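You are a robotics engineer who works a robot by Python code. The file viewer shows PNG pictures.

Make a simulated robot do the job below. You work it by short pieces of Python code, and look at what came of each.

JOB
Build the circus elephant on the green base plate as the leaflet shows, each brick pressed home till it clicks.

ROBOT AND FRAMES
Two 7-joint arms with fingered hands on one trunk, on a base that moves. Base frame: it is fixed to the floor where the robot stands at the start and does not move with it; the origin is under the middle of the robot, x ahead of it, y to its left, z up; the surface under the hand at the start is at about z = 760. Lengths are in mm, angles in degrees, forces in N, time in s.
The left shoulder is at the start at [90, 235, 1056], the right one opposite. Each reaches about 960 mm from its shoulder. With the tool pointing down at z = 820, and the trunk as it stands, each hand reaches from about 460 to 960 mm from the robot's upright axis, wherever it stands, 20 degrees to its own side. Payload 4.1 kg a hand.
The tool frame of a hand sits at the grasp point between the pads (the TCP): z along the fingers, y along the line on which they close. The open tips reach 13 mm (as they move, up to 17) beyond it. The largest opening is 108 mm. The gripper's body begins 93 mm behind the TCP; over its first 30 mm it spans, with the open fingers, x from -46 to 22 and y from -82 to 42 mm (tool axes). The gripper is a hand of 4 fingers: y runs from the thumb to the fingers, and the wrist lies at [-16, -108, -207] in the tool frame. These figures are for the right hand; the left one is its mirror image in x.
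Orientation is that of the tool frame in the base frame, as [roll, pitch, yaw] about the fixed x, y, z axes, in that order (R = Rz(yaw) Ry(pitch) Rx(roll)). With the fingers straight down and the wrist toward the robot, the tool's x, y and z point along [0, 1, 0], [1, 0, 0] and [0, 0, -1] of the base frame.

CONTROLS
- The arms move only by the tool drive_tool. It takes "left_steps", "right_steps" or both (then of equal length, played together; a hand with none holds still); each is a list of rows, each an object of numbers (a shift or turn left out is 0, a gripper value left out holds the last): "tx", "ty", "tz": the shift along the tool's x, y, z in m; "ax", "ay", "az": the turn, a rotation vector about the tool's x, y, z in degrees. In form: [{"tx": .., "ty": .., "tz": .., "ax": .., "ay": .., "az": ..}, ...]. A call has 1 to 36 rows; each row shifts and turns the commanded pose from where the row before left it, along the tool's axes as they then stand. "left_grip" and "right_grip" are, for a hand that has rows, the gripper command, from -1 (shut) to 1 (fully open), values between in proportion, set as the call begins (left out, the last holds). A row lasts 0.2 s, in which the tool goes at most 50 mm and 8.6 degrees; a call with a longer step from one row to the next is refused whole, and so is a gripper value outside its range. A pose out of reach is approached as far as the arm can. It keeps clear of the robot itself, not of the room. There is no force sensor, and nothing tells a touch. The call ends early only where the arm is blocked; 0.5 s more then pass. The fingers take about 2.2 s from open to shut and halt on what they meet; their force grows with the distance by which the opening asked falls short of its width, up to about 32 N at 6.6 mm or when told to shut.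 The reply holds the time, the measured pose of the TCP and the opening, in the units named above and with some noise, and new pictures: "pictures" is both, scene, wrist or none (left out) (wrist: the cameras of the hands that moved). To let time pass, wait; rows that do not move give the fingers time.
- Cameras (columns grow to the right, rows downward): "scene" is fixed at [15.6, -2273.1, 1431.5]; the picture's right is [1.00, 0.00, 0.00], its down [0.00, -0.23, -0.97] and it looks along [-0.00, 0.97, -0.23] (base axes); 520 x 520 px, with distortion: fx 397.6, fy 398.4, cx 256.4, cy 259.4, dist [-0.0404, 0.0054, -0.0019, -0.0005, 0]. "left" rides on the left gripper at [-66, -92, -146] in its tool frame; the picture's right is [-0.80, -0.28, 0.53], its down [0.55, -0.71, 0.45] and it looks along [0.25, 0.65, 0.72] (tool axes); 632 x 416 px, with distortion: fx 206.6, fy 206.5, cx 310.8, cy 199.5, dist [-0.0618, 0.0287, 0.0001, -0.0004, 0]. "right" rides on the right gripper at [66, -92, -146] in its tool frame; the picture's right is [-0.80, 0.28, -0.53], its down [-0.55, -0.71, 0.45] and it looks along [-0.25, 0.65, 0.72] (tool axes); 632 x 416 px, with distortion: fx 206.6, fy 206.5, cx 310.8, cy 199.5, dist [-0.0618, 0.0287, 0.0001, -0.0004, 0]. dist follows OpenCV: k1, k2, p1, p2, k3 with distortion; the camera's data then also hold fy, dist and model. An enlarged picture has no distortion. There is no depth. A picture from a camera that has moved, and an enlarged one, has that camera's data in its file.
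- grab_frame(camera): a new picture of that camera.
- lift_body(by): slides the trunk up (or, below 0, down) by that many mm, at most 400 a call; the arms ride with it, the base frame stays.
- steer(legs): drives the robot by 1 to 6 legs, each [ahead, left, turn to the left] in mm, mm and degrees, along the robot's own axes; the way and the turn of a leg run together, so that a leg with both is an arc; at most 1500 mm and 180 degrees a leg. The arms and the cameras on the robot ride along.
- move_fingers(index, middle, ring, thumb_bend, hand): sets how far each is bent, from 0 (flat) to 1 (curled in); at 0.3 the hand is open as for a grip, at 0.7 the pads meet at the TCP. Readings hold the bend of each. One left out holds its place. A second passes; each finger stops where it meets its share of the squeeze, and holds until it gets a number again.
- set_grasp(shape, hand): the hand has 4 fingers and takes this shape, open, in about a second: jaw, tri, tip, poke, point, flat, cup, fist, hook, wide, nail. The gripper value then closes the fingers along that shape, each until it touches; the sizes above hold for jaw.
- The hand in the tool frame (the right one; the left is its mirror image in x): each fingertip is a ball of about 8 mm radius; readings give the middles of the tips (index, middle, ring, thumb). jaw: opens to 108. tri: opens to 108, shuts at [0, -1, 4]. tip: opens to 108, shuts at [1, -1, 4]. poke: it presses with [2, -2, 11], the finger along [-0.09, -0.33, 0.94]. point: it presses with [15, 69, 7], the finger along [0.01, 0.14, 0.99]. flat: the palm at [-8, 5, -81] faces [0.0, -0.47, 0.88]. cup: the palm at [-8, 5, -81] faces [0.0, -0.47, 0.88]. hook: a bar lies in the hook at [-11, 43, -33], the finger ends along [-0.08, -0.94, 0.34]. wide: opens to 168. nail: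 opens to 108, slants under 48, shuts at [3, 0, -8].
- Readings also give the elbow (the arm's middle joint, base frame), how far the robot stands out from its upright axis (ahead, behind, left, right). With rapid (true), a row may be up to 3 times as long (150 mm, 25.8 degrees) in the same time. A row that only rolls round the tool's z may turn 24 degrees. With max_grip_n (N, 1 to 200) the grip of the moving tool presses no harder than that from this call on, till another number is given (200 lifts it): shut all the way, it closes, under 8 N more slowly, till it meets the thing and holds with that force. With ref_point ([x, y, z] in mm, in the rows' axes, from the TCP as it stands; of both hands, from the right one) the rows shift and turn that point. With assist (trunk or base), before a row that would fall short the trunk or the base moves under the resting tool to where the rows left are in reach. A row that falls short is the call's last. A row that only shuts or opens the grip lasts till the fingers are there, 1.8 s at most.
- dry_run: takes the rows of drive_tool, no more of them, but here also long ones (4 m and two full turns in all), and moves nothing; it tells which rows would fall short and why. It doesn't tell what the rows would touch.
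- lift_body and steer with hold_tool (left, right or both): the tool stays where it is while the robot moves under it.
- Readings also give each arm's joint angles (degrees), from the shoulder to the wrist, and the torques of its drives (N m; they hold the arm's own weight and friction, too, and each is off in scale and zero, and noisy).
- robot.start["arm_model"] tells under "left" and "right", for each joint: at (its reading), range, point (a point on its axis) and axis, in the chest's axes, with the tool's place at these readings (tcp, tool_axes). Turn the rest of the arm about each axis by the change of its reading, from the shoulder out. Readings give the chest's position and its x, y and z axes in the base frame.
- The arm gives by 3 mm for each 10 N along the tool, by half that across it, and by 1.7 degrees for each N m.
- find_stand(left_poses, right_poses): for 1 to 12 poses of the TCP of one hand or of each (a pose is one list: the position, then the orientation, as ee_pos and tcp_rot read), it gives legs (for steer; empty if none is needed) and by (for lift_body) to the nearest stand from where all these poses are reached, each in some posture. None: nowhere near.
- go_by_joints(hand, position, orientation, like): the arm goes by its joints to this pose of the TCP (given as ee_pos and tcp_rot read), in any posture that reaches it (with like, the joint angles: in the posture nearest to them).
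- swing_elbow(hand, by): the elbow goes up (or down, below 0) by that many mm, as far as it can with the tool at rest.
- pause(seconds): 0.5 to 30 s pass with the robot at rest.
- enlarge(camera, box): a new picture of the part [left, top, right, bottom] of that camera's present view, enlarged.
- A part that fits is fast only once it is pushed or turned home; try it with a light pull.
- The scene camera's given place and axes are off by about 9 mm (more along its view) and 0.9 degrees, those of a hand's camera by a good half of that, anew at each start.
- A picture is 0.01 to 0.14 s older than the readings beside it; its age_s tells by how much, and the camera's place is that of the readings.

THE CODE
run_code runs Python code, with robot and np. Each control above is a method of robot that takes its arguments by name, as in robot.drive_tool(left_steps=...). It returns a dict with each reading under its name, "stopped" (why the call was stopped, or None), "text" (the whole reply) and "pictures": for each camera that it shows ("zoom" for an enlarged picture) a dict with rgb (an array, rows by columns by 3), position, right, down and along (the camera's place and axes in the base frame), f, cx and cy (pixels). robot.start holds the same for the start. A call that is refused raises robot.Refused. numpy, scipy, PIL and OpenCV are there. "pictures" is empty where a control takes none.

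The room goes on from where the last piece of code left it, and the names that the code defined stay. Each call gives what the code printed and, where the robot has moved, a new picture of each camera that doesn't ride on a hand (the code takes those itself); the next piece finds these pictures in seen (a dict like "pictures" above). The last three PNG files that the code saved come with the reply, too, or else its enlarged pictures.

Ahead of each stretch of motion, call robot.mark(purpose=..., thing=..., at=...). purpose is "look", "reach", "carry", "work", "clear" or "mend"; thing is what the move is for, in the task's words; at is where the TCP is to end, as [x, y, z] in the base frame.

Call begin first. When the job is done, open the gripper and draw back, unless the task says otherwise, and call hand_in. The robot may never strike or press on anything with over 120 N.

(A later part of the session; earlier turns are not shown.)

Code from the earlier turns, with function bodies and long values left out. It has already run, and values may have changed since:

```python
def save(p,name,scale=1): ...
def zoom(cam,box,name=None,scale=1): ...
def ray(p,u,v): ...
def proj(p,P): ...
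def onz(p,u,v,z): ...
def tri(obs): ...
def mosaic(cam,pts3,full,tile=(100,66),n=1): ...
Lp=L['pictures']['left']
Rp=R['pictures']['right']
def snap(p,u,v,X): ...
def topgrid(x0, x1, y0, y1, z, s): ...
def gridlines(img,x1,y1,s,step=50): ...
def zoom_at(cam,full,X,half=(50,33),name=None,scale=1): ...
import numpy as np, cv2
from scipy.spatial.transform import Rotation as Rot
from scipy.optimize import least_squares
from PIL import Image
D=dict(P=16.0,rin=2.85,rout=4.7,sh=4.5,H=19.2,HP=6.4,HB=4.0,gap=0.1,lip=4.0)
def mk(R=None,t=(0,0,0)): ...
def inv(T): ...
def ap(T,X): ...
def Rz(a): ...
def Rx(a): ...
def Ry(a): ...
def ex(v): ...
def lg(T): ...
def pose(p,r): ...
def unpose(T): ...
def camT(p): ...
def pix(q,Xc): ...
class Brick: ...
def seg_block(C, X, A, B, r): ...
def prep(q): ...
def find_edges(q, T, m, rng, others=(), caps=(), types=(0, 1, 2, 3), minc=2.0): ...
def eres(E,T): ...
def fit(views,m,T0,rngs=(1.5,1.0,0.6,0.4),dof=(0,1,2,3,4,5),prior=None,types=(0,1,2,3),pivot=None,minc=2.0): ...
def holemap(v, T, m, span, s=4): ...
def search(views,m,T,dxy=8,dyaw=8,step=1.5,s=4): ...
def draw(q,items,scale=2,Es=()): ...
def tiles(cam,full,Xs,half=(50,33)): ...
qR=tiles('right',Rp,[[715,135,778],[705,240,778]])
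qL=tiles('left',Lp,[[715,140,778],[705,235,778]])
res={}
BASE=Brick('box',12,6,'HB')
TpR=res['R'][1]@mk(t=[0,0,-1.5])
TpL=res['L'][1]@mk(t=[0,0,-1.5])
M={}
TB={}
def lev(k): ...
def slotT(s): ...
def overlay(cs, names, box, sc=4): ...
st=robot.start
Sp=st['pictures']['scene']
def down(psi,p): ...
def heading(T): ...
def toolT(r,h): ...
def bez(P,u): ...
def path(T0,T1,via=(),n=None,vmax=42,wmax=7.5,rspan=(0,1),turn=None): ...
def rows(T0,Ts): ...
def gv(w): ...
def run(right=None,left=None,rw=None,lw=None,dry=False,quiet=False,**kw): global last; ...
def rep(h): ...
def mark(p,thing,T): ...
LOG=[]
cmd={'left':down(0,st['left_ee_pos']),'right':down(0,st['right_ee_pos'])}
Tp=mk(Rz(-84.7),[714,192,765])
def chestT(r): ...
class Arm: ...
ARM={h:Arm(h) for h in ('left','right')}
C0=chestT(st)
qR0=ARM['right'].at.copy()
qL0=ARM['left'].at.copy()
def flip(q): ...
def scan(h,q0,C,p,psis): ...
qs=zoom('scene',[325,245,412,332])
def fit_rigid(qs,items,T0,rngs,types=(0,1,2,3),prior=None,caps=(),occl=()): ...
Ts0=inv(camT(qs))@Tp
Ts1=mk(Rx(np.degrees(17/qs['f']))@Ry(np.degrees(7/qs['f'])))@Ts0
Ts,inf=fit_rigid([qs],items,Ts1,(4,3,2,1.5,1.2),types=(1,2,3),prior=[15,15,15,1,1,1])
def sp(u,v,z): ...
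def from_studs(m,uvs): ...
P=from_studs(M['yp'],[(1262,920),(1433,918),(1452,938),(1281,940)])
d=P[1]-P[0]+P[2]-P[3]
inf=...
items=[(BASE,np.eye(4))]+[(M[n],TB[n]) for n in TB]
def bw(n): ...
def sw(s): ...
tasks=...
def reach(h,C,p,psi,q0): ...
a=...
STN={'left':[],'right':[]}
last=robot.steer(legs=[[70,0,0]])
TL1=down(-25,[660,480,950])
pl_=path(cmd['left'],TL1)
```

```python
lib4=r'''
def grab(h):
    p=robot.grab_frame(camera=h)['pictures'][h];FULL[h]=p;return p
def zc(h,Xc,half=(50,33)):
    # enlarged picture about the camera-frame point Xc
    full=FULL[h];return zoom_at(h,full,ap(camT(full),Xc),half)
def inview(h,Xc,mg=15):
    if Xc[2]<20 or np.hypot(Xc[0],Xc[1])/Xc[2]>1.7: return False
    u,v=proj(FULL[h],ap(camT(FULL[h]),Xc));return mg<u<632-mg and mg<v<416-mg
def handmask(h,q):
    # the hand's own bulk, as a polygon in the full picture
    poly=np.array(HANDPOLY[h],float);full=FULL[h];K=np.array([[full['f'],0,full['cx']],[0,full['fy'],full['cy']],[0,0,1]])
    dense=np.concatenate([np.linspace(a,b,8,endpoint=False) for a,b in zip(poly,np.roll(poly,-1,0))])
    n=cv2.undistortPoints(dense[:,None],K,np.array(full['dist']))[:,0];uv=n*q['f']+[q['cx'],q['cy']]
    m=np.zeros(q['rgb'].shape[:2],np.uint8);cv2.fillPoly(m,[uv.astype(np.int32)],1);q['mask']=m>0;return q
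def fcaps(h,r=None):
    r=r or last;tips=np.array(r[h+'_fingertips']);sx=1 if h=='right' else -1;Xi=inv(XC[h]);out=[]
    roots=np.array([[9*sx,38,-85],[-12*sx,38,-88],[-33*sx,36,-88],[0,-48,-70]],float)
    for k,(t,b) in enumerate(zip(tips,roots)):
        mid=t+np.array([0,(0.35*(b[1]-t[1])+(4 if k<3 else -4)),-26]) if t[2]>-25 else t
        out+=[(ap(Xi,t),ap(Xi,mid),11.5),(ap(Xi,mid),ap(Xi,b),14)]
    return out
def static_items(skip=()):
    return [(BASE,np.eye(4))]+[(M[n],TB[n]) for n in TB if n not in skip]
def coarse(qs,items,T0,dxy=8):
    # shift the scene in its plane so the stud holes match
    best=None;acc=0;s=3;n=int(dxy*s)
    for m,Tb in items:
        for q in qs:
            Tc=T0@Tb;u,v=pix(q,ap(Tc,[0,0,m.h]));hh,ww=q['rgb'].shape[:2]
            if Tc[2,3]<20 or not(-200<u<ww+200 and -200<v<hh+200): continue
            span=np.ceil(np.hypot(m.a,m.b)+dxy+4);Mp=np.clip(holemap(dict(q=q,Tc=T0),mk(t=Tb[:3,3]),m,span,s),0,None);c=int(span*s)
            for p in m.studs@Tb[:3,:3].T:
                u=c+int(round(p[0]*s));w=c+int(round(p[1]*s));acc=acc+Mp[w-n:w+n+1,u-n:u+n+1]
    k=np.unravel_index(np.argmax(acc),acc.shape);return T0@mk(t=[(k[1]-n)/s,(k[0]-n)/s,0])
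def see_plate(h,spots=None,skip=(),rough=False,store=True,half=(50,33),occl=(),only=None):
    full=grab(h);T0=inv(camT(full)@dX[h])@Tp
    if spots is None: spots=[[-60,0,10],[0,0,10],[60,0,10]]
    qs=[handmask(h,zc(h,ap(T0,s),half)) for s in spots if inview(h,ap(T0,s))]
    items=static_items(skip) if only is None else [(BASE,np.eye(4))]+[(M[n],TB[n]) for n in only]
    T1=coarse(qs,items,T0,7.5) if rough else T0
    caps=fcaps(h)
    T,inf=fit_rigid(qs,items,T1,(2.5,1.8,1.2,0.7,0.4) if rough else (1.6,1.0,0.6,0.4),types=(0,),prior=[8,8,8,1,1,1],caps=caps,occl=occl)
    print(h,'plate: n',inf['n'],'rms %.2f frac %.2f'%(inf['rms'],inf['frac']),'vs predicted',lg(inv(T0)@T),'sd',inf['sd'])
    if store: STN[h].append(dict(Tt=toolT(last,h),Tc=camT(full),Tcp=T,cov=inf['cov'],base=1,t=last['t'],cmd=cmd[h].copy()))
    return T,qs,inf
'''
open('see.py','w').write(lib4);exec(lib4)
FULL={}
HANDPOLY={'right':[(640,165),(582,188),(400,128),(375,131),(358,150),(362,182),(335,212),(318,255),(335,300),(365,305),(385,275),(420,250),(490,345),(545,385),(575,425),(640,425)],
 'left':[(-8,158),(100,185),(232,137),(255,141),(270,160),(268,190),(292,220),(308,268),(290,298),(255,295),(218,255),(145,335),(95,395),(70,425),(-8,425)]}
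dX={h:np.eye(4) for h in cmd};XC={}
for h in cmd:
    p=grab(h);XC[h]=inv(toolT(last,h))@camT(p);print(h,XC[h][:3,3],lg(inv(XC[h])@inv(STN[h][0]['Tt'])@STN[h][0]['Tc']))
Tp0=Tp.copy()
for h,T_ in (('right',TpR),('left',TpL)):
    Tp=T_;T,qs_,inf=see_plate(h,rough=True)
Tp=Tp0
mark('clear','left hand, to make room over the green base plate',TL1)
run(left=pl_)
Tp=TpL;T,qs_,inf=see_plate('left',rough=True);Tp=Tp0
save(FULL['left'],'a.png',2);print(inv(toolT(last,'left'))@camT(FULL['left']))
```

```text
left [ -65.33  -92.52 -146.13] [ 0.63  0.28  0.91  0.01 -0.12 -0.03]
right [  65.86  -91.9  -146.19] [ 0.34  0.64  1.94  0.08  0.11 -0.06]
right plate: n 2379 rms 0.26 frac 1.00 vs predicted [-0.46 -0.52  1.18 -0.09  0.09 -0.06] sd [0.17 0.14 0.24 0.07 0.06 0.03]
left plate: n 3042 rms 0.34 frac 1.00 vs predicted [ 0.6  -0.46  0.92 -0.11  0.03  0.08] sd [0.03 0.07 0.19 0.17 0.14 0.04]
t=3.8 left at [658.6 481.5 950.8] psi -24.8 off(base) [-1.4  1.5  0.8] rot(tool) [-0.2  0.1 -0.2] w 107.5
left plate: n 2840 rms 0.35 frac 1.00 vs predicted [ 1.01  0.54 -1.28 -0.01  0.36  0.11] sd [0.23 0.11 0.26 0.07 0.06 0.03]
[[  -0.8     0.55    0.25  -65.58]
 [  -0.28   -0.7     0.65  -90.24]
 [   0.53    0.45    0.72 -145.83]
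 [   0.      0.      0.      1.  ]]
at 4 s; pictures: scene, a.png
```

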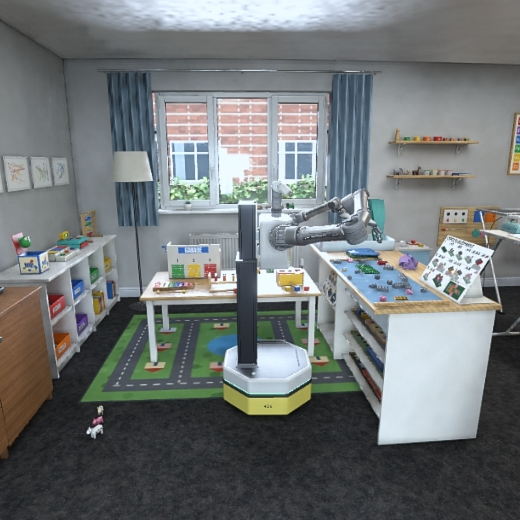

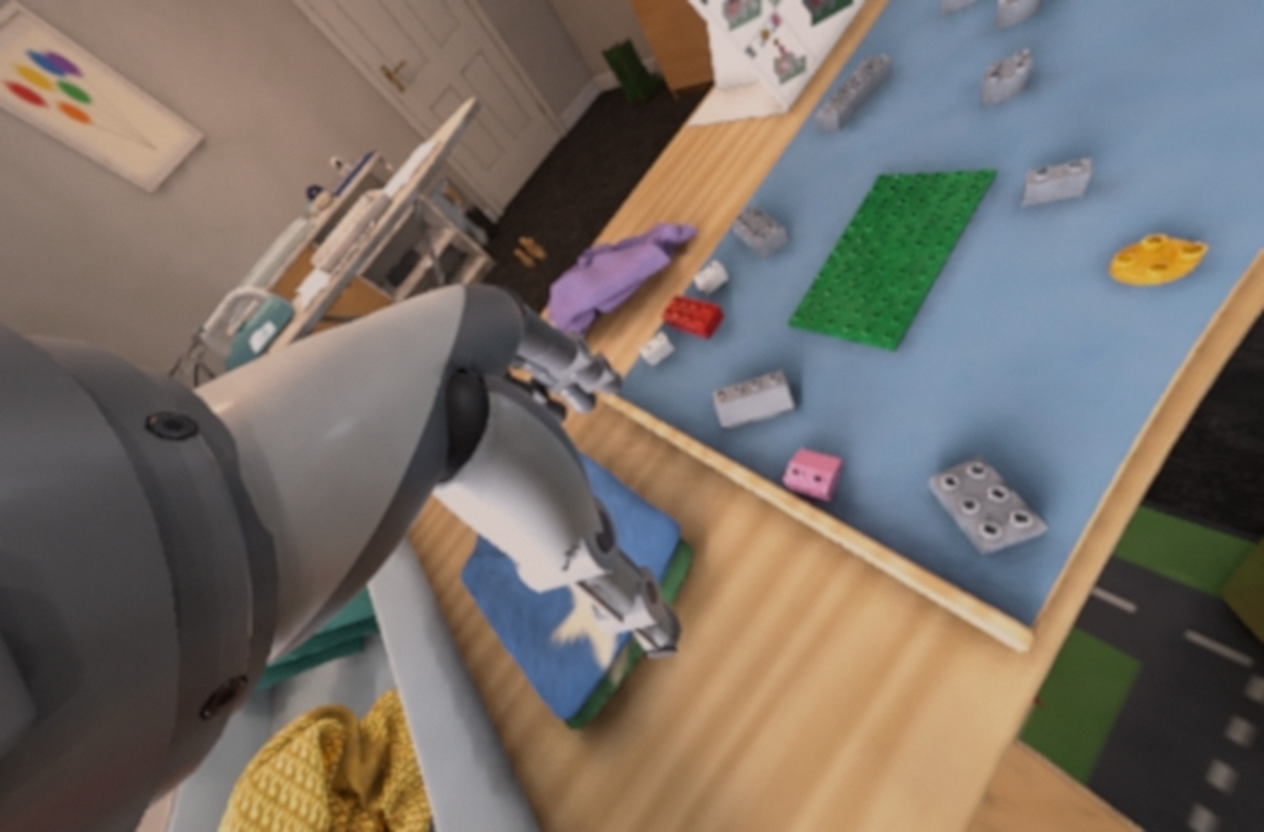

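```python
C1=chestT(last)
TR1=down(26,(Tp@TB['r1'])[:3,3]+[0,0,120])
mg,qlike,P=reach('right',C1,TR1[:3,3],26,flip(qR0));print(mg,qlike,P[3])
mark('reach','grey round brick (leg)',TR1)
try:
    last=robot.go_by_joints(hand='right',position=[float(x) for x in TR1[:3,3]],orientation=[180,0,116],like=[float(x) for x in qlike]);print(last['text']);cmd['right']=TR1
except robot.Refused as e: print('refused',e)
```

```text
30.015846441887234 [ 82.37  46.14 -74.11 113.98  57.31 -68.68  65.5 ] [ 509.1  -395.79 1075.15]
t: 8.8
left_ee_pos: [659.0, 480.3, 950.3]
left_tcp_rot: [179.9, -0.2, 65.3]
left_width: 107.5
left_shape: jaw
left_bend: [0.3, 0.3, 0.3, 0.3]
left_fingertips: [[-9.1, 60.8, 3.6], [10.3, 62.4, 4.0], [28.0, 62.3, -0.7], [7.4, -61.1, 1.8]]
left_joint angles: [26.0, 80.4, -1.1, 108.2, 88.6, -77.4, 3.4]
left_joint torques: [15.08, 14.58, 7.52, -1.25, -0.83, 0.88, 0.19]
left_elbow: [253.5, 606.8, 1013.9]
right_ee_pos: [718.0, -13.1, 885.6]
right_tcp_rot: [180.0, -0.3, 115.9]
right_width: 107.6
right_shape: jaw
right_bend: [0.3, 0.3, 0.3, 0.3]
right_fingertips: [[9.1, 61.7, 3.8], [-10.7, 61.9, 4.1], [-27.6, 61.8, 0.2], [-7.2, -60.4, 2.2]]
right_joint angles: [81.7, 44.5, -72.1, 113.9, 57.0, -71.3, 65.4]
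right_joint torques: [26.33, 6.83, 12.56, 1.73, -1.8, 0.13, 0.12]
right_elbow: [513.2, -392.6, 1065.7]
trunk travel left (down, up): [-550.0, 390.0]
robot x, y, heading: [71.4, -2.8, -0.0]
stands out: [732.0, 289.0, 673.0, 460.0]
chest position: [74.1, -8.9, 1044.3]
chest axes: [[1.0, 0.0001, -0.0037], [0.0, 1.0, 0.0087], [0.0037, -0.0087, 1.0]]
at 9 s; pictures: scene
```

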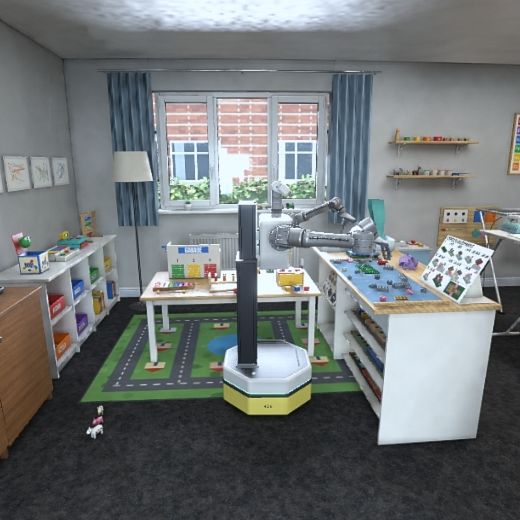

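```python
last=robot.set_grasp(shape='tri',hand='right');print(last['right_fingertips'],last['right_bend'],last['right_width'])
Tp=TpR;T,qs_,inf=see_plate('right',spots=[[-60,0,10],[0,0,10],[60,0,10],TB['r1'][:3,3],TB['b26a'][:3,3],TB['g12a'][:3,3]],rough=True);Tp=Tp0
save(FULL['right'],'a.png',2)
Tt=toolT(last,'right');tips=ap(Tt,last['right_fingertips'])
grab('left');q=zoom_at('left',FULL['left'],Tt[:3,3],name='b.png',scale=2) if inview('left',ap(inv(camT(FULL['left'])),Tt[:3,3]),0) else None
u,v=proj(Sp,Tt[:3,3]);zoom('scene',[u-45,v-55,u+41,v+31],'c.png',2);
```

```text
[[10.1, 60.2, 3.8], [-10.7, 61.9, 4.1], [-26.6, -8.4, -56.6], [-7.2, -60.4, 2.2]] [0.3, 0.3, 0.94, 0.31] 105.6
right plate: n 2185 rms 0.36 frac 0.99 vs predicted [ 3.49 -2.56 -2.52 -0.19 -0.06 -0.03] sd [0.06 0.04 0.08 0.06 0.04 0.02]
at 10 s; pictures: scene, a.png, c.png
```

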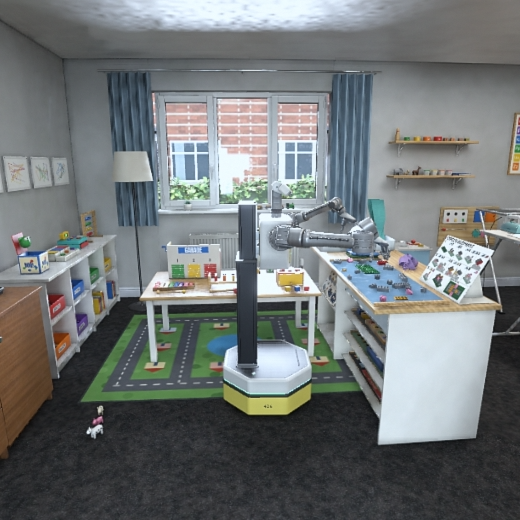

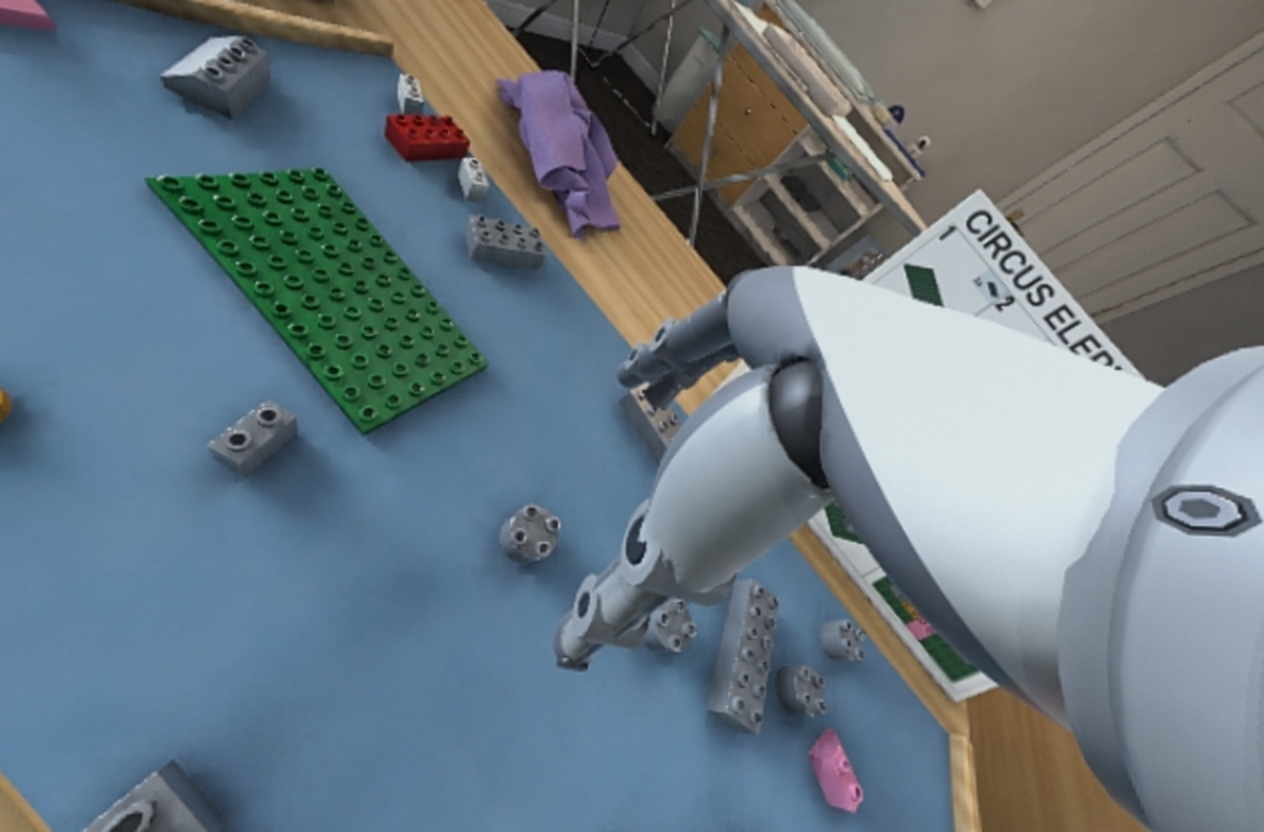

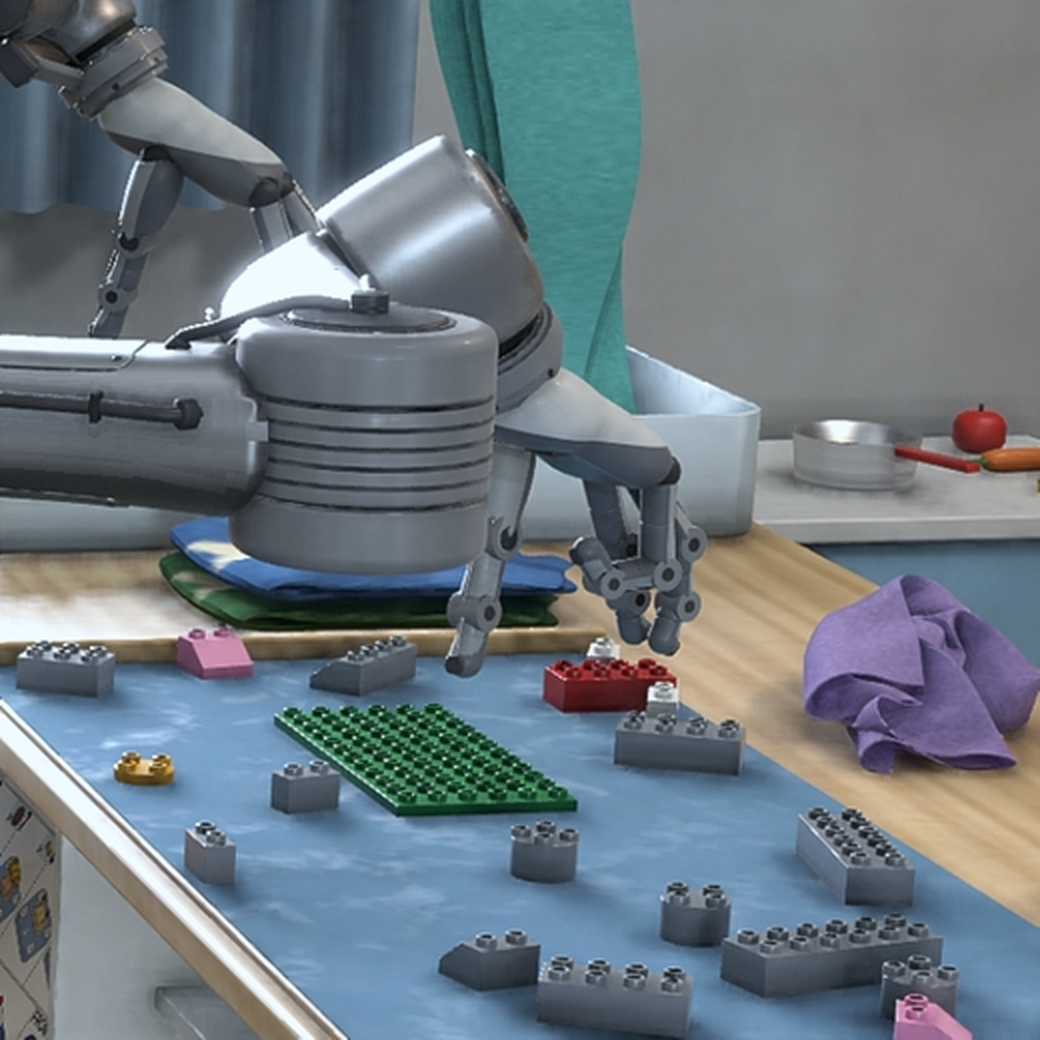

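```python
def circles(q,Xc,r,scale,col=(255,0,255),im=None):
    if im is None: im=cv2.resize(q['rgb'],None,fx=scale,fy=scale,interpolation=cv2.INTER_CUBIC)
    for c in Xc:
        d=c/np.linalg.norm(c);a=np.cross(d,[0,1,0]);a/=np.linalg.norm(a);b=np.cross(d,a);w=np.arange(40)*np.pi/20
        for u,v in pix(q,c+r*(np.cos(w)[:,None]*a+np.sin(w)[:,None]*b)): cv2.circle(im,(int(((u+.5)*scale-.5)*8),int(((v+.5)*scale-.5)*8)),8,col,-1,cv2.LINE_AA,3)
    return im
def calib(extra=None,verbose=True):
    # unknown: plate in base (x,y,z,yaw,tilt), camera in tool for each hand, offset of the old stand
    global Tp
    X0=XN;P0=Tp.copy()
    def un(x): return mk(Rz(x[3])@Rx(x[4])@Ry(x[5])@Rz(unpose(P0)[5]),P0[:3,3]+x[:3]),{'right':X0['right']@ex(x[6:12]),'left':X0['left']@ex(x[12:18])}
    def f(x):
        P,X=un(x);r=[x[4:6]/0.05,x[6:9]/4,x[9:12]/.4,x[12:15]/4,x[15:18]/.4,x[18:21]/[1.5,1.5,0.3],x[21:24]/1.0]
        for h in STN:
            for s in STN[h]:
                if s.get('skip'): continue
                Pm=P if 'Tp' not in s else s['Tp']
                Tt=Pm@inv(s['Tcp'])@inv(X[h])
                if s['base']==0: Tt=mk(t=x[18:21])@Tt
                if h=='left': Tt=mk(t=x[21:24])@Tt
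                k=1.0 if s['sd']<0.15 else 1.6
                r.append(lg(inv(s['Tt'])@Tt)/(k*np.array([.7,.7,.7,.15,.15,.15])));r.append(lg(inv(s['Tc']@inv(X0[h]))@Tt)/(k*np.array([.7,.7,.7,.15,.15,.15])))
        if extra: r+=extra(P,X,x)
        return np.concatenate(r)
    for h in STN:
        for s in STN[h]: s['sd']=np.sqrt(np.diag(s['cov']))[:3].max()
    o=least_squares(f,np.zeros(24),loss='soft_l1',f_scale=2);P,X=un(o.x);sd=np.sqrt(np.diag(np.linalg.inv(o.jac.T@o.jac)))
    Tp=P
    for h in X: XC[h]=X[h];dX[h]=inv(X0[h])@X[h]
    if verbose:
        print('plate',unpose(P),'sd',sd[:4],'rms',np.sqrt(np.mean(o.fun**2)),'left-right',o.x[21:24])
        for h,k in (('right',6),('left',12)): print(h,X[h][:3,3],o.x[k+3:k+6],'sd',sd[k:k+6])
    return o
XN={h:mk(Rot.from_matrix([(inv(s['Tt'])@s['Tc'])[:3,:3] for s in STN[h]]).mean().as_matrix(),[66*(1 if h=='right' else -1),-92,-146]) for h in STN}
o=calib()
tipsT=np.array(last['right_fingertips'])
u,v=proj(Sp,Tt[:3,3]);q=zoom('scene',[u-45,v-45,u+41,v+41])
Ts,inf=fit_rigid([q],static_items(),Ts,(2,1.5,1.2),types=(1,2,3),prior=[15,15,15,1,1,1]);print(inf['frac'])
im=circles(q,ap(Ts@inv(Tp)@Tt,tipsT),8,6);c=(pix(q,ap(Ts@inv(Tp)@Tt,[0,0,-15]))*6).astype(int);Image.fromarray(im[c[1]-350:c[1]+300,c[0]-550:c[0]+550]).save('a.png')
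Xi=inv(XC['right']);ims=[]
for k in (0,3):
    q=zc('right',ap(Xi,tipsT[k]));ims.append(circles(q,ap(Xi,tipsT),8,2)[:,250:-250])
Image.fromarray(np.hstack(ims)).save('b.png')
```

```text
plate [715.55 188.4  766.44  -0.     0.01 -84.66] sd [1.39 1.4  3.37 0.18] rms 0.5073150240868326 left-right [ 0.31  0.02 -0.19]
right [  61.87  -87.86 -142.03] [-0.31  0.27  0.02] sd [2.13 1.94 2.77 0.13 0.12 0.15]
left [ -65.87  -95.73 -149.47] [ 0.28 -0.24 -0.36] sd [2.18 1.94 2.68 0.14 0.13 0.16]
0.8251299296851116
at 10 s; pictures: a.png, b.png
```

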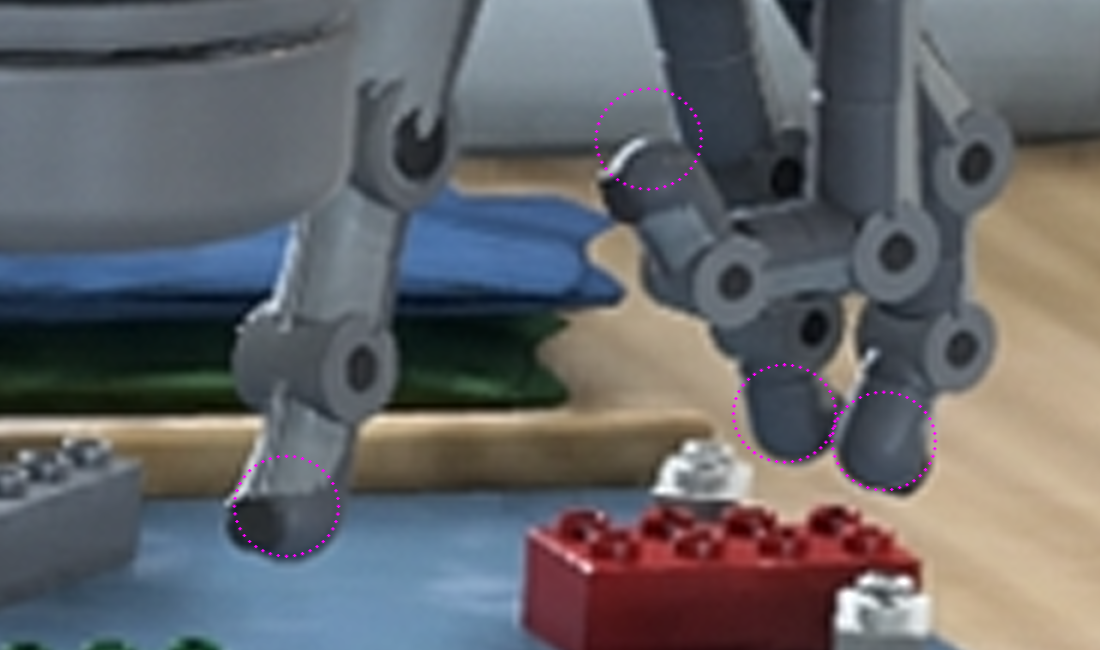

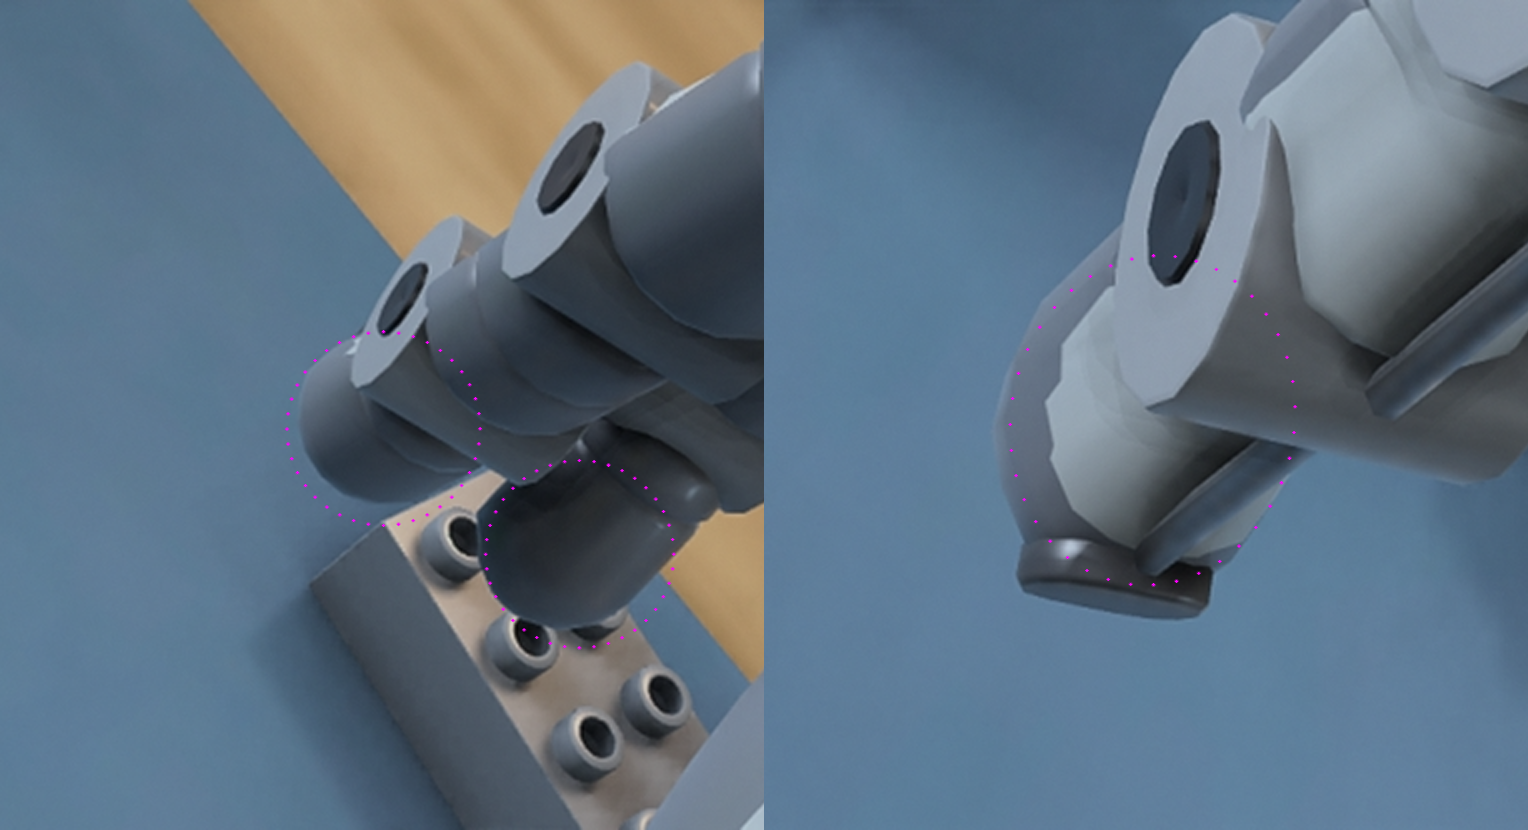

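```python
lib5=r'''
def tool_now(h):
    # best guess of the tool in base: readings of tool and camera, averaged
    a=toolT(last,h);b=camT(FULL[h])@inv(XN[h]);return a@ex(0.5*lg(inv(a)@b))
def see_brick(h,n,rough=True,show='a.png',Tcp=None,upd=True):
    """brick n lying on the mat: returns its pose in the tool frame"""
    grab(h);m=M[n];Tc=inv(tool_now(h)@XC[h])@Tp if Tcp is None else Tcp;T0=Tc@TB[n]
    spots=[[0,0,m.h*.6]] if m.nx<=2 else [[-m.a*.5,0,m.h*.6],[m.a*.5,0,m.h*.6]]
    oth=[(M[k],Tc@TB[k]) for k in TB if k!=n and np.linalg.norm(TB[k][:2,3]-TB[n][:2,3])<130]
    vs=[dict(q=handmask(h,zc(h,ap(T0,s))),Tc=np.eye(4),caps=fcaps(h),others=oth) for s in spots]
    T1=search(vs,m,T0,5,6)[0] if rough else T0
    T,inf=fit(vs,m,T1,(1.5,1,.6,.4),prior=[3,3,1.0,.2,.2,4])
    print(n,'n',inf['n'],'rms %.2f frac %.2f'%(inf['rms'],inf['frac']),'vs predicted',lg(inv(T0)@T),'sd',inf['sd'])
    if show:
        Image.fromarray(np.hstack([circles(v['q'],ap(inv(XC[h]),last[h+'_fingertips']),7.7,2 if len(vs)==1 else 1.4,(255,255,0),draw(v['q'],[(m,T,(255,0,255))],2 if len(vs)==1 else 1.4)) for v in vs])).save(show)
    return XC[h]@T
def grasp_from(h,Ttb,psi,hz,off=(0,0),offb=(0,0)):
    """commanded pose that puts the TCP hz over the brick's bottom; off: TCP shift in tool axes, offb: in brick axes"""
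    B=cmd[h]@Ttb;T=down(psi,ap(B,[offb[0],offb[1],0])+[0,0,hz]);return T@mk(t=[off[0],off[1],0])
def byaw(h,Ttb): B=cmd[h]@Ttb;return np.degrees(np.arctan2(B[1,0],B[0,0]))
def near(a,ref,mod=90): return a+np.round((ref-a)/mod)*mod
'''
open('see2.py','w').write(lib5);exec(lib5)
Ttb=see_brick('right','r1',show=None);print(unpose(cmd['right']@Ttb),unpose(Tp@TB['r1']))
G=grasp_from('right',Ttb,near(byaw('right',Ttb),26),18.5);print(unpose(G))
mark('reach','grey round brick (leg)',G)
run(path(cmd['right'],G,n=8),rw=52);print(last['right_fingertips'])
Ttb=see_brick('right','r1');print('brick in tool',unpose(Ttb))
u,v=proj(Sp,G[:3,3]);zoom('scene',[u-45,v-55,u+41,v+31],'c.png',2);
```

```text
r1 n 155 rms 0.43 frac 0.81 vs predicted [ 0.07 -0.03 -0.5  -0.01 -0.01 -0.05] sd [0.28 0.19 0.72 0.19 0.19 0.5 ]
[721.12 -15.84 766.7   -0.27  -0.05  26.17] [720.38 -16.25 766.4    0.01   0.    26.11]
[721.12 -15.84 785.2  180.     0.   116.17]
t=11.7 right at [721.2 -16.1 784.1] psi 25.9 off(base) [ 0.08 -0.26 -1.1 ] rot(tool) [-0.    0.3   0.27] w 51.2
[[8.7, 33.3, 4.3], [-9.6, 34.3, 3.9], [-27.0, -8.3, -60.2], [-2.3, -33.6, 2.2]]
r1 n 1 rms 0.06 frac 0.01 vs predicted [ 2.67 -4.09  0.   -0.    0.   -6.  ] sd [2.36 1.88 1.   0.2  0.2  4.  ]
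brick in tool [ -3.84   1.94  17.76 179.67   0.06  95.76]
at 12 s; pictures: scene, a.png, c.png
```

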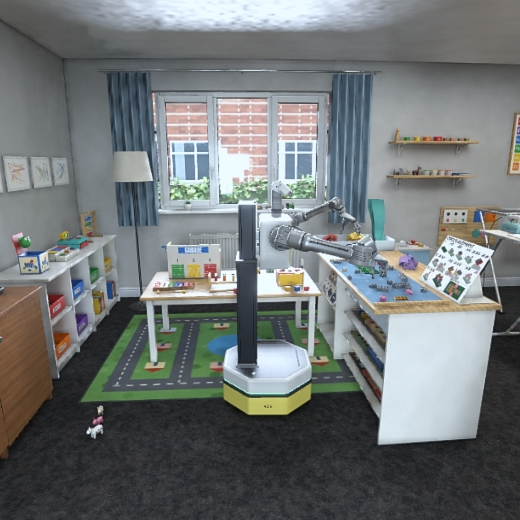

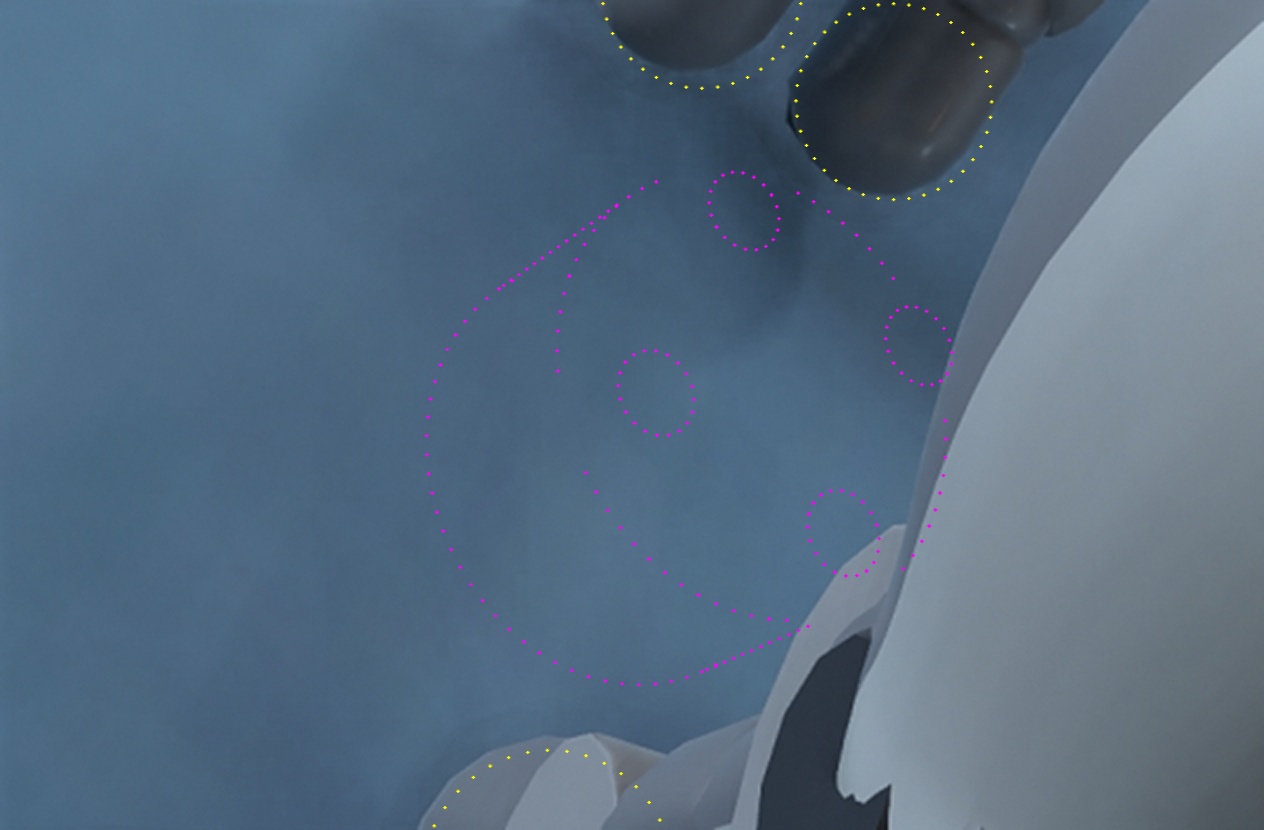

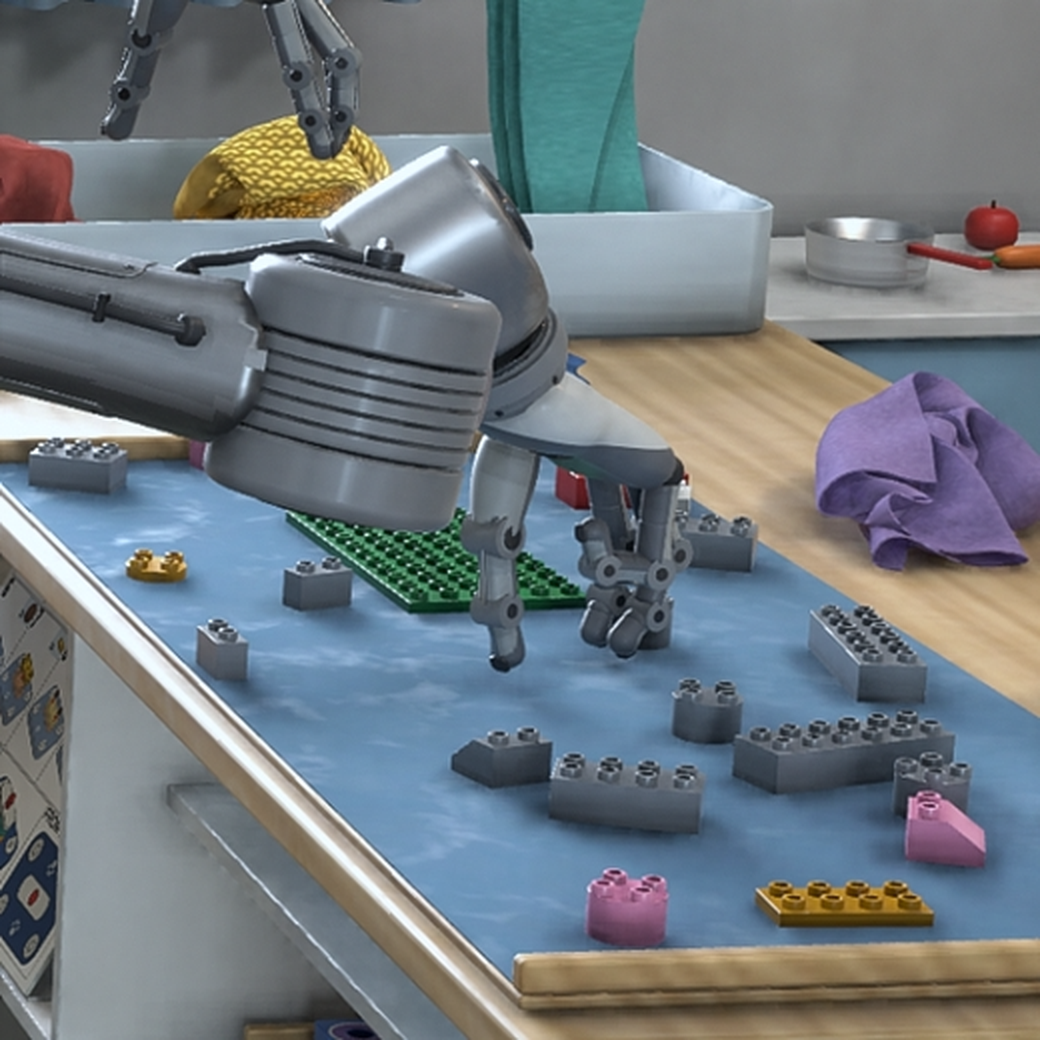

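```python
print(last['text']);print(rows(LOG[-1][0]['right'],LOG[-1][1]['right']))
save(grab('right'),'a.png',2)
zoom('right',[260,140,380,220],'b.png',2);save(grab('left'),'c.png',2)
```

```text
t: 11.7
left_ee_pos: [659.0, 480.2, 950.3]
left_tcp_rot: [179.8, -0.1, 65.3]
left_width: 107.5
left_shape: jaw
left_bend: [0.3, 0.3, 0.3, 0.3]
left_fingertips: [[-9.1, 60.8, 3.6], [10.3, 62.4, 4.0], [28.0, 62.3, -0.7], [7.4, -61.1, 1.8]]
left_joint angles: [25.9, 80.4, -1.0, 108.2, 88.5, -77.3, 3.4]
left_joint torques: [15.12, 14.83, 7.77, -1.22, -0.82, 0.86, 0.2]
left_elbow: [252.5, 605.5, 1013.4]
right_ee_pos: [721.2, -16.1, 784.1]
right_tcp_rot: [180.0, -0.3, 115.9]
right_width: 51.2
right_shape: tri
right_bend: [0.51, 0.51, 0.95, 0.51]
right_fingertips: [[8.7, 33.3, 4.3], [-9.6, 34.3, 3.9], [-27.0, -8.3, -60.2], [-2.3, -33.6, 2.2]]
right_joint angles: [72.6, 41.7, -77.2, 111.2, 45.0, -66.1, 67.1]
right_joint torques: [26.12, 5.53, 12.63, 3.38, -1.77, 0.31, 0.14]
right_elbow: [509.9, -389.9, 1003.4]
right joints allow a turn about the tool's z of: [120.0, -210.0]
trunk travel left (down, up): [-550.0, 390.0]
robot x, y, heading: [71.4, -2.8, -0.0]
stands out: [723.0, 289.0, 673.0, 464.0]
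chest position: [73.4, -9.3, 1045.3]
chest axes: [[1.0, 0.0, -0.0037], [0.0, 1.0, 0.0087], [0.0037, -0.0087, 1.0]]
[{'tx': -0.0002449, 'ty': 4.83e-05, 'tz': 0.0062378, 'ax': 0.0, 'ay': 0.0, 'az': -0.010833}, {'tx': -0.0004898, 'ty': 9.65e-05, 'tz': 0.0124755, 'ax': 0.0, 'ay': 0.0, 'az': -0.0216661}, {'tx': -0.0006123, 'ty': 0.0001204, 'tz': 0.0155944, 'ax': 0.0, 'ay': 0.0, 'az': -0.0270826}, {'tx': -0.0006123, 'ty': 0.0001201, 'tz': 0.0155944, 'ax': -0.0, 'ay': 0.0, 'az': -0.0270826}, {'tx': -0.0006124, 'ty': 0.0001198, 'tz': 0.0155944, 'ax': -0.0, 'ay': 0.0, 'az': -0.0270826}, {'tx': -0.0006124, 'ty': 0.0001195, 'tz': 0.0155944, 'ax': 0.0, 'ay': 0.0, 'az': -0.0270826}, {'tx': -0.00049, 'ty': 9.54e-05, 'tz': 0.0124755, 'ax': -0.0, 'ay': 0.0, 'az': -0.0216661}, {'tx': -0.000245, 'ty': 4.76e-05, 'tz': 0.0062378, 'ax': 0.0, 'ay': 0.0, 'az': -0.010833}]
at 12 s; pictures: a.png, b.png, c.png
```

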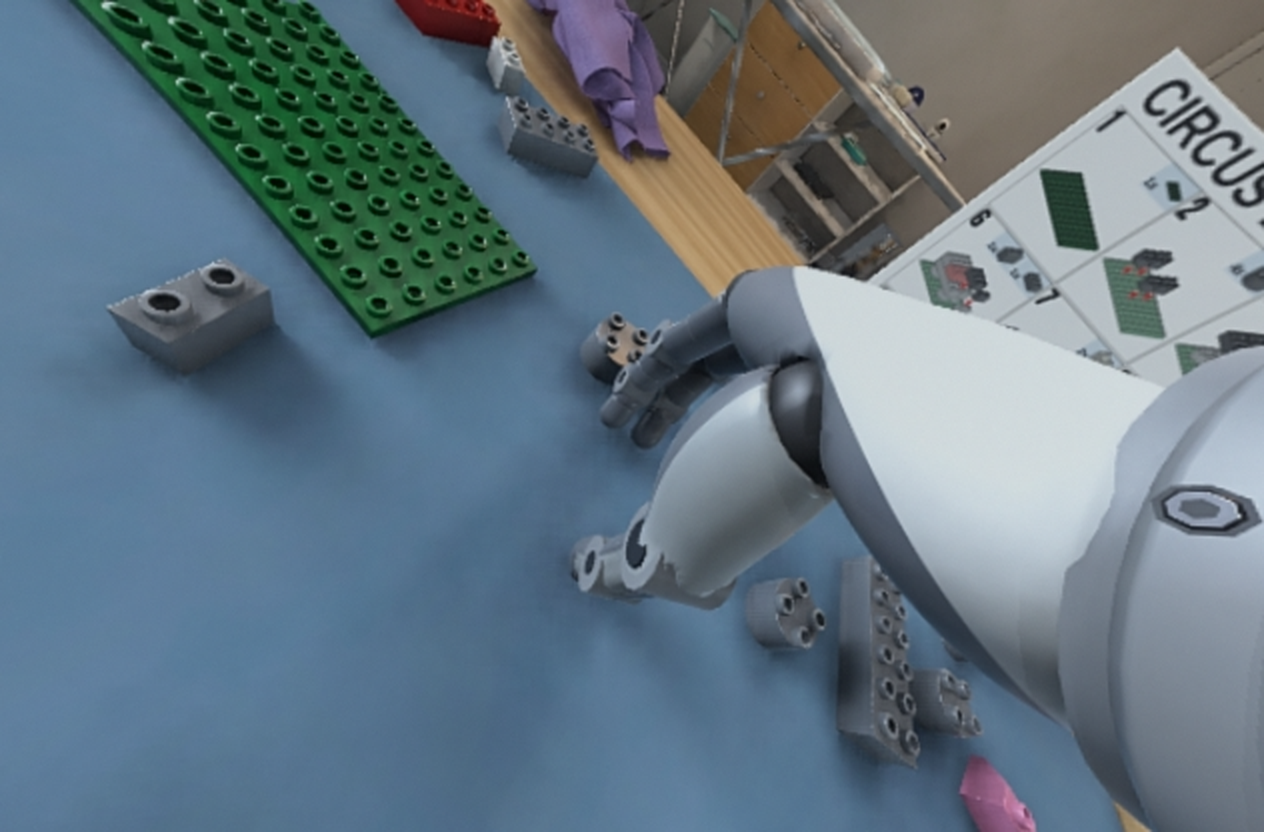

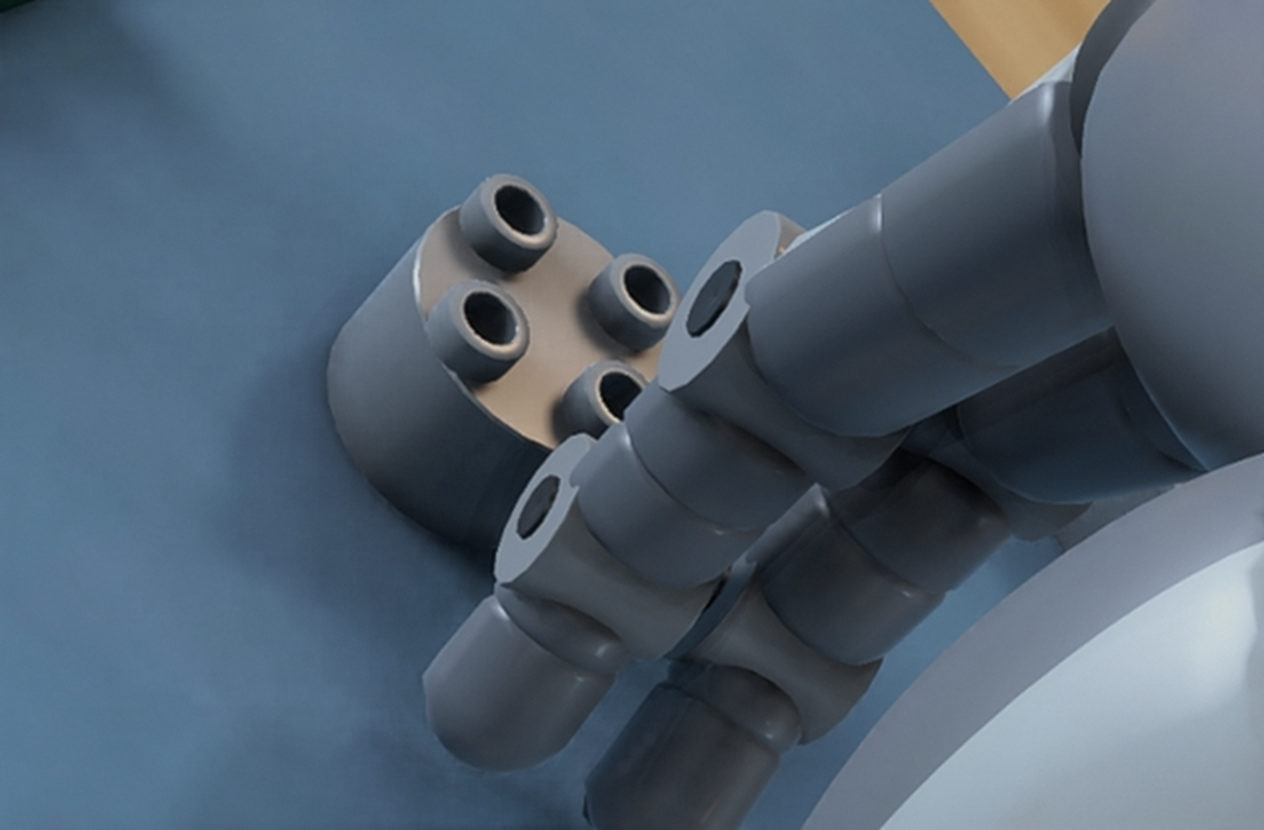

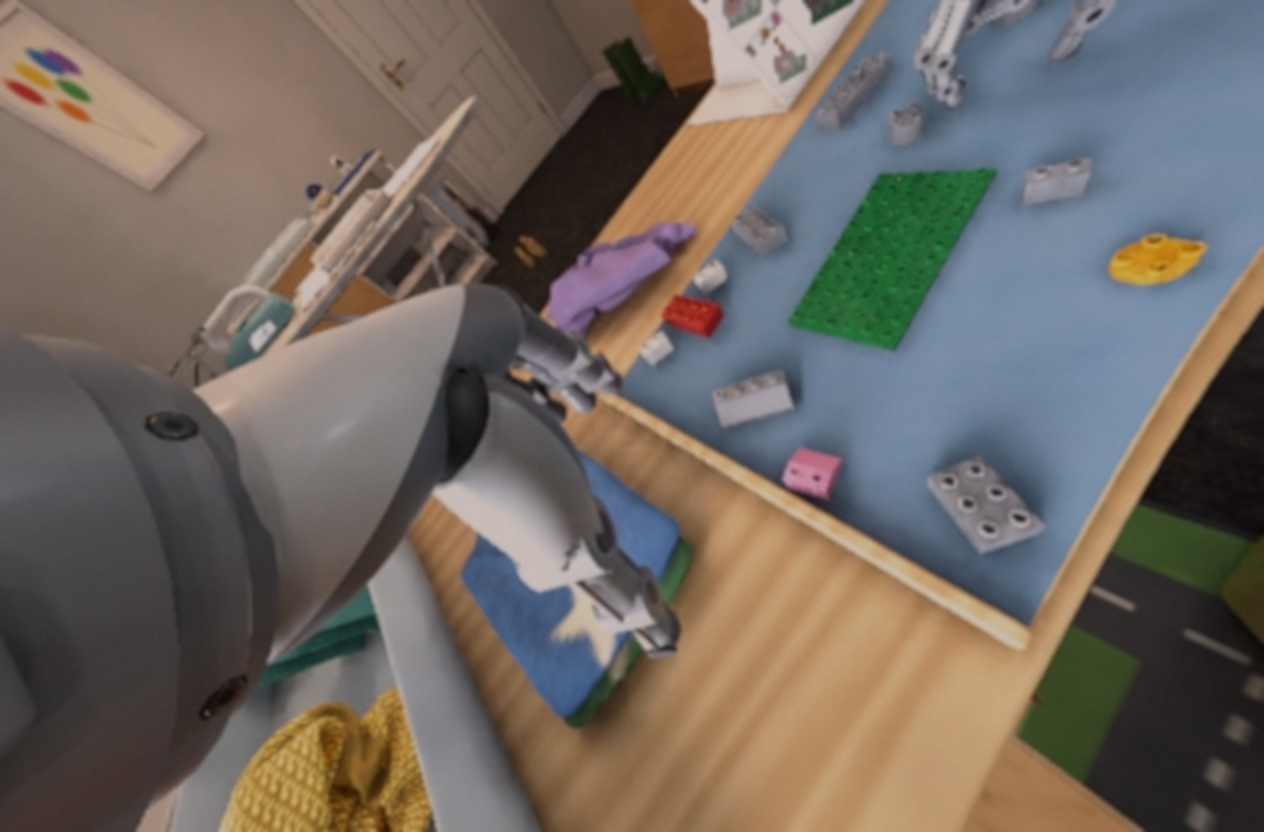

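```python
h='right';grab(h)
T,qs_,inf=see_plate('right',spots=[[20,0,10],[70,0,10],TB['g12a'][:3,3],TB['r2'][:3,3]],skip=('r1',),rough=True)
qb=zoom('right',[260,140,380,220])
def backp(q,Tcp,u,v,z):
    Ti=inv(Tcp);d=Ti[:3,:3]@np.array([(u-q['cx'])/q['f'],(v-q['cy'])/q['f'],1]);return Ti[:3,3]+d*(z-Ti[2,3])/d[2]
P=np.array([backp(qb,T,u/2,v/2,23.4) for u,v in ((521,209),(648,291),(490,318))]);d=P[1]-P[0];print(np.linalg.norm(d))
old=TB['r1'].copy();TB['r1']=mk(Rz(np.degrees(np.arctan2(d[1],d[0]))),(P[1]+P[2])/2-[0,0,23.4])
Ttb=see_brick('right','r1',Tcp=T);print(unpose(cmd['right']@Ttb),unpose(Ttb))
TB['r1']=inv(T)@inv(XC['right'])@Ttb;print('moved',lg(inv(old)@TB['r1']))
qs=zoom('scene',[325,245,412,332]);Ts,inf=fit_rigid([qs],static_items(),Ts,(2,1.5,1.2),types=(1,2,3),prior=[15,15,15,1,1,1])
Image.fromarray(draw(qs,[(m,Ts@T_,(255,0,255)) for m,T_ in static_items()],3)[200:1100]).save('b.png')
o=calib()
```

```text
right plate: n 1031 rms 0.41 frac 0.96 vs predicted [-0.07  0.56 -0.02  0.    0.06 -0.03] sd [0.06 0.07 0.08 0.06 0.03 0.03]
15.98498611744486
r1 n 102 rms 0.55 frac 0.74 vs predicted [ 0.05  0.49 -0.36 -0.01 -0.04  1.32] sd [0.23 0.76 0.66 0.19 0.18 0.69]
[777.48  36.03 766.7    0.03  -0.36 -56.72] [  21.7    73.46   18.5  -179.97    0.36  172.9 ]
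moved [ 73.79  21.14  -0.36  -0.03  -0.02 -83.13]
plate [715.46 188.69 766.39  -0.     0.01 -84.68] sd [1.3  1.34 3.34 0.18] rms 0.4874578996983097 left-right [ 0.31 -0.01 -0.19]
right [  62.23  -88.06 -142.15] [-0.34  0.27  0.03] sd [2.07 1.89 2.71 0.12 0.11 0.14]
left [ -65.59  -95.84 -149.43] [ 0.29 -0.23 -0.35] sd [2.15 1.91 2.64 0.14 0.13 0.16]
at 12 s; pictures: a.png, b.png
```

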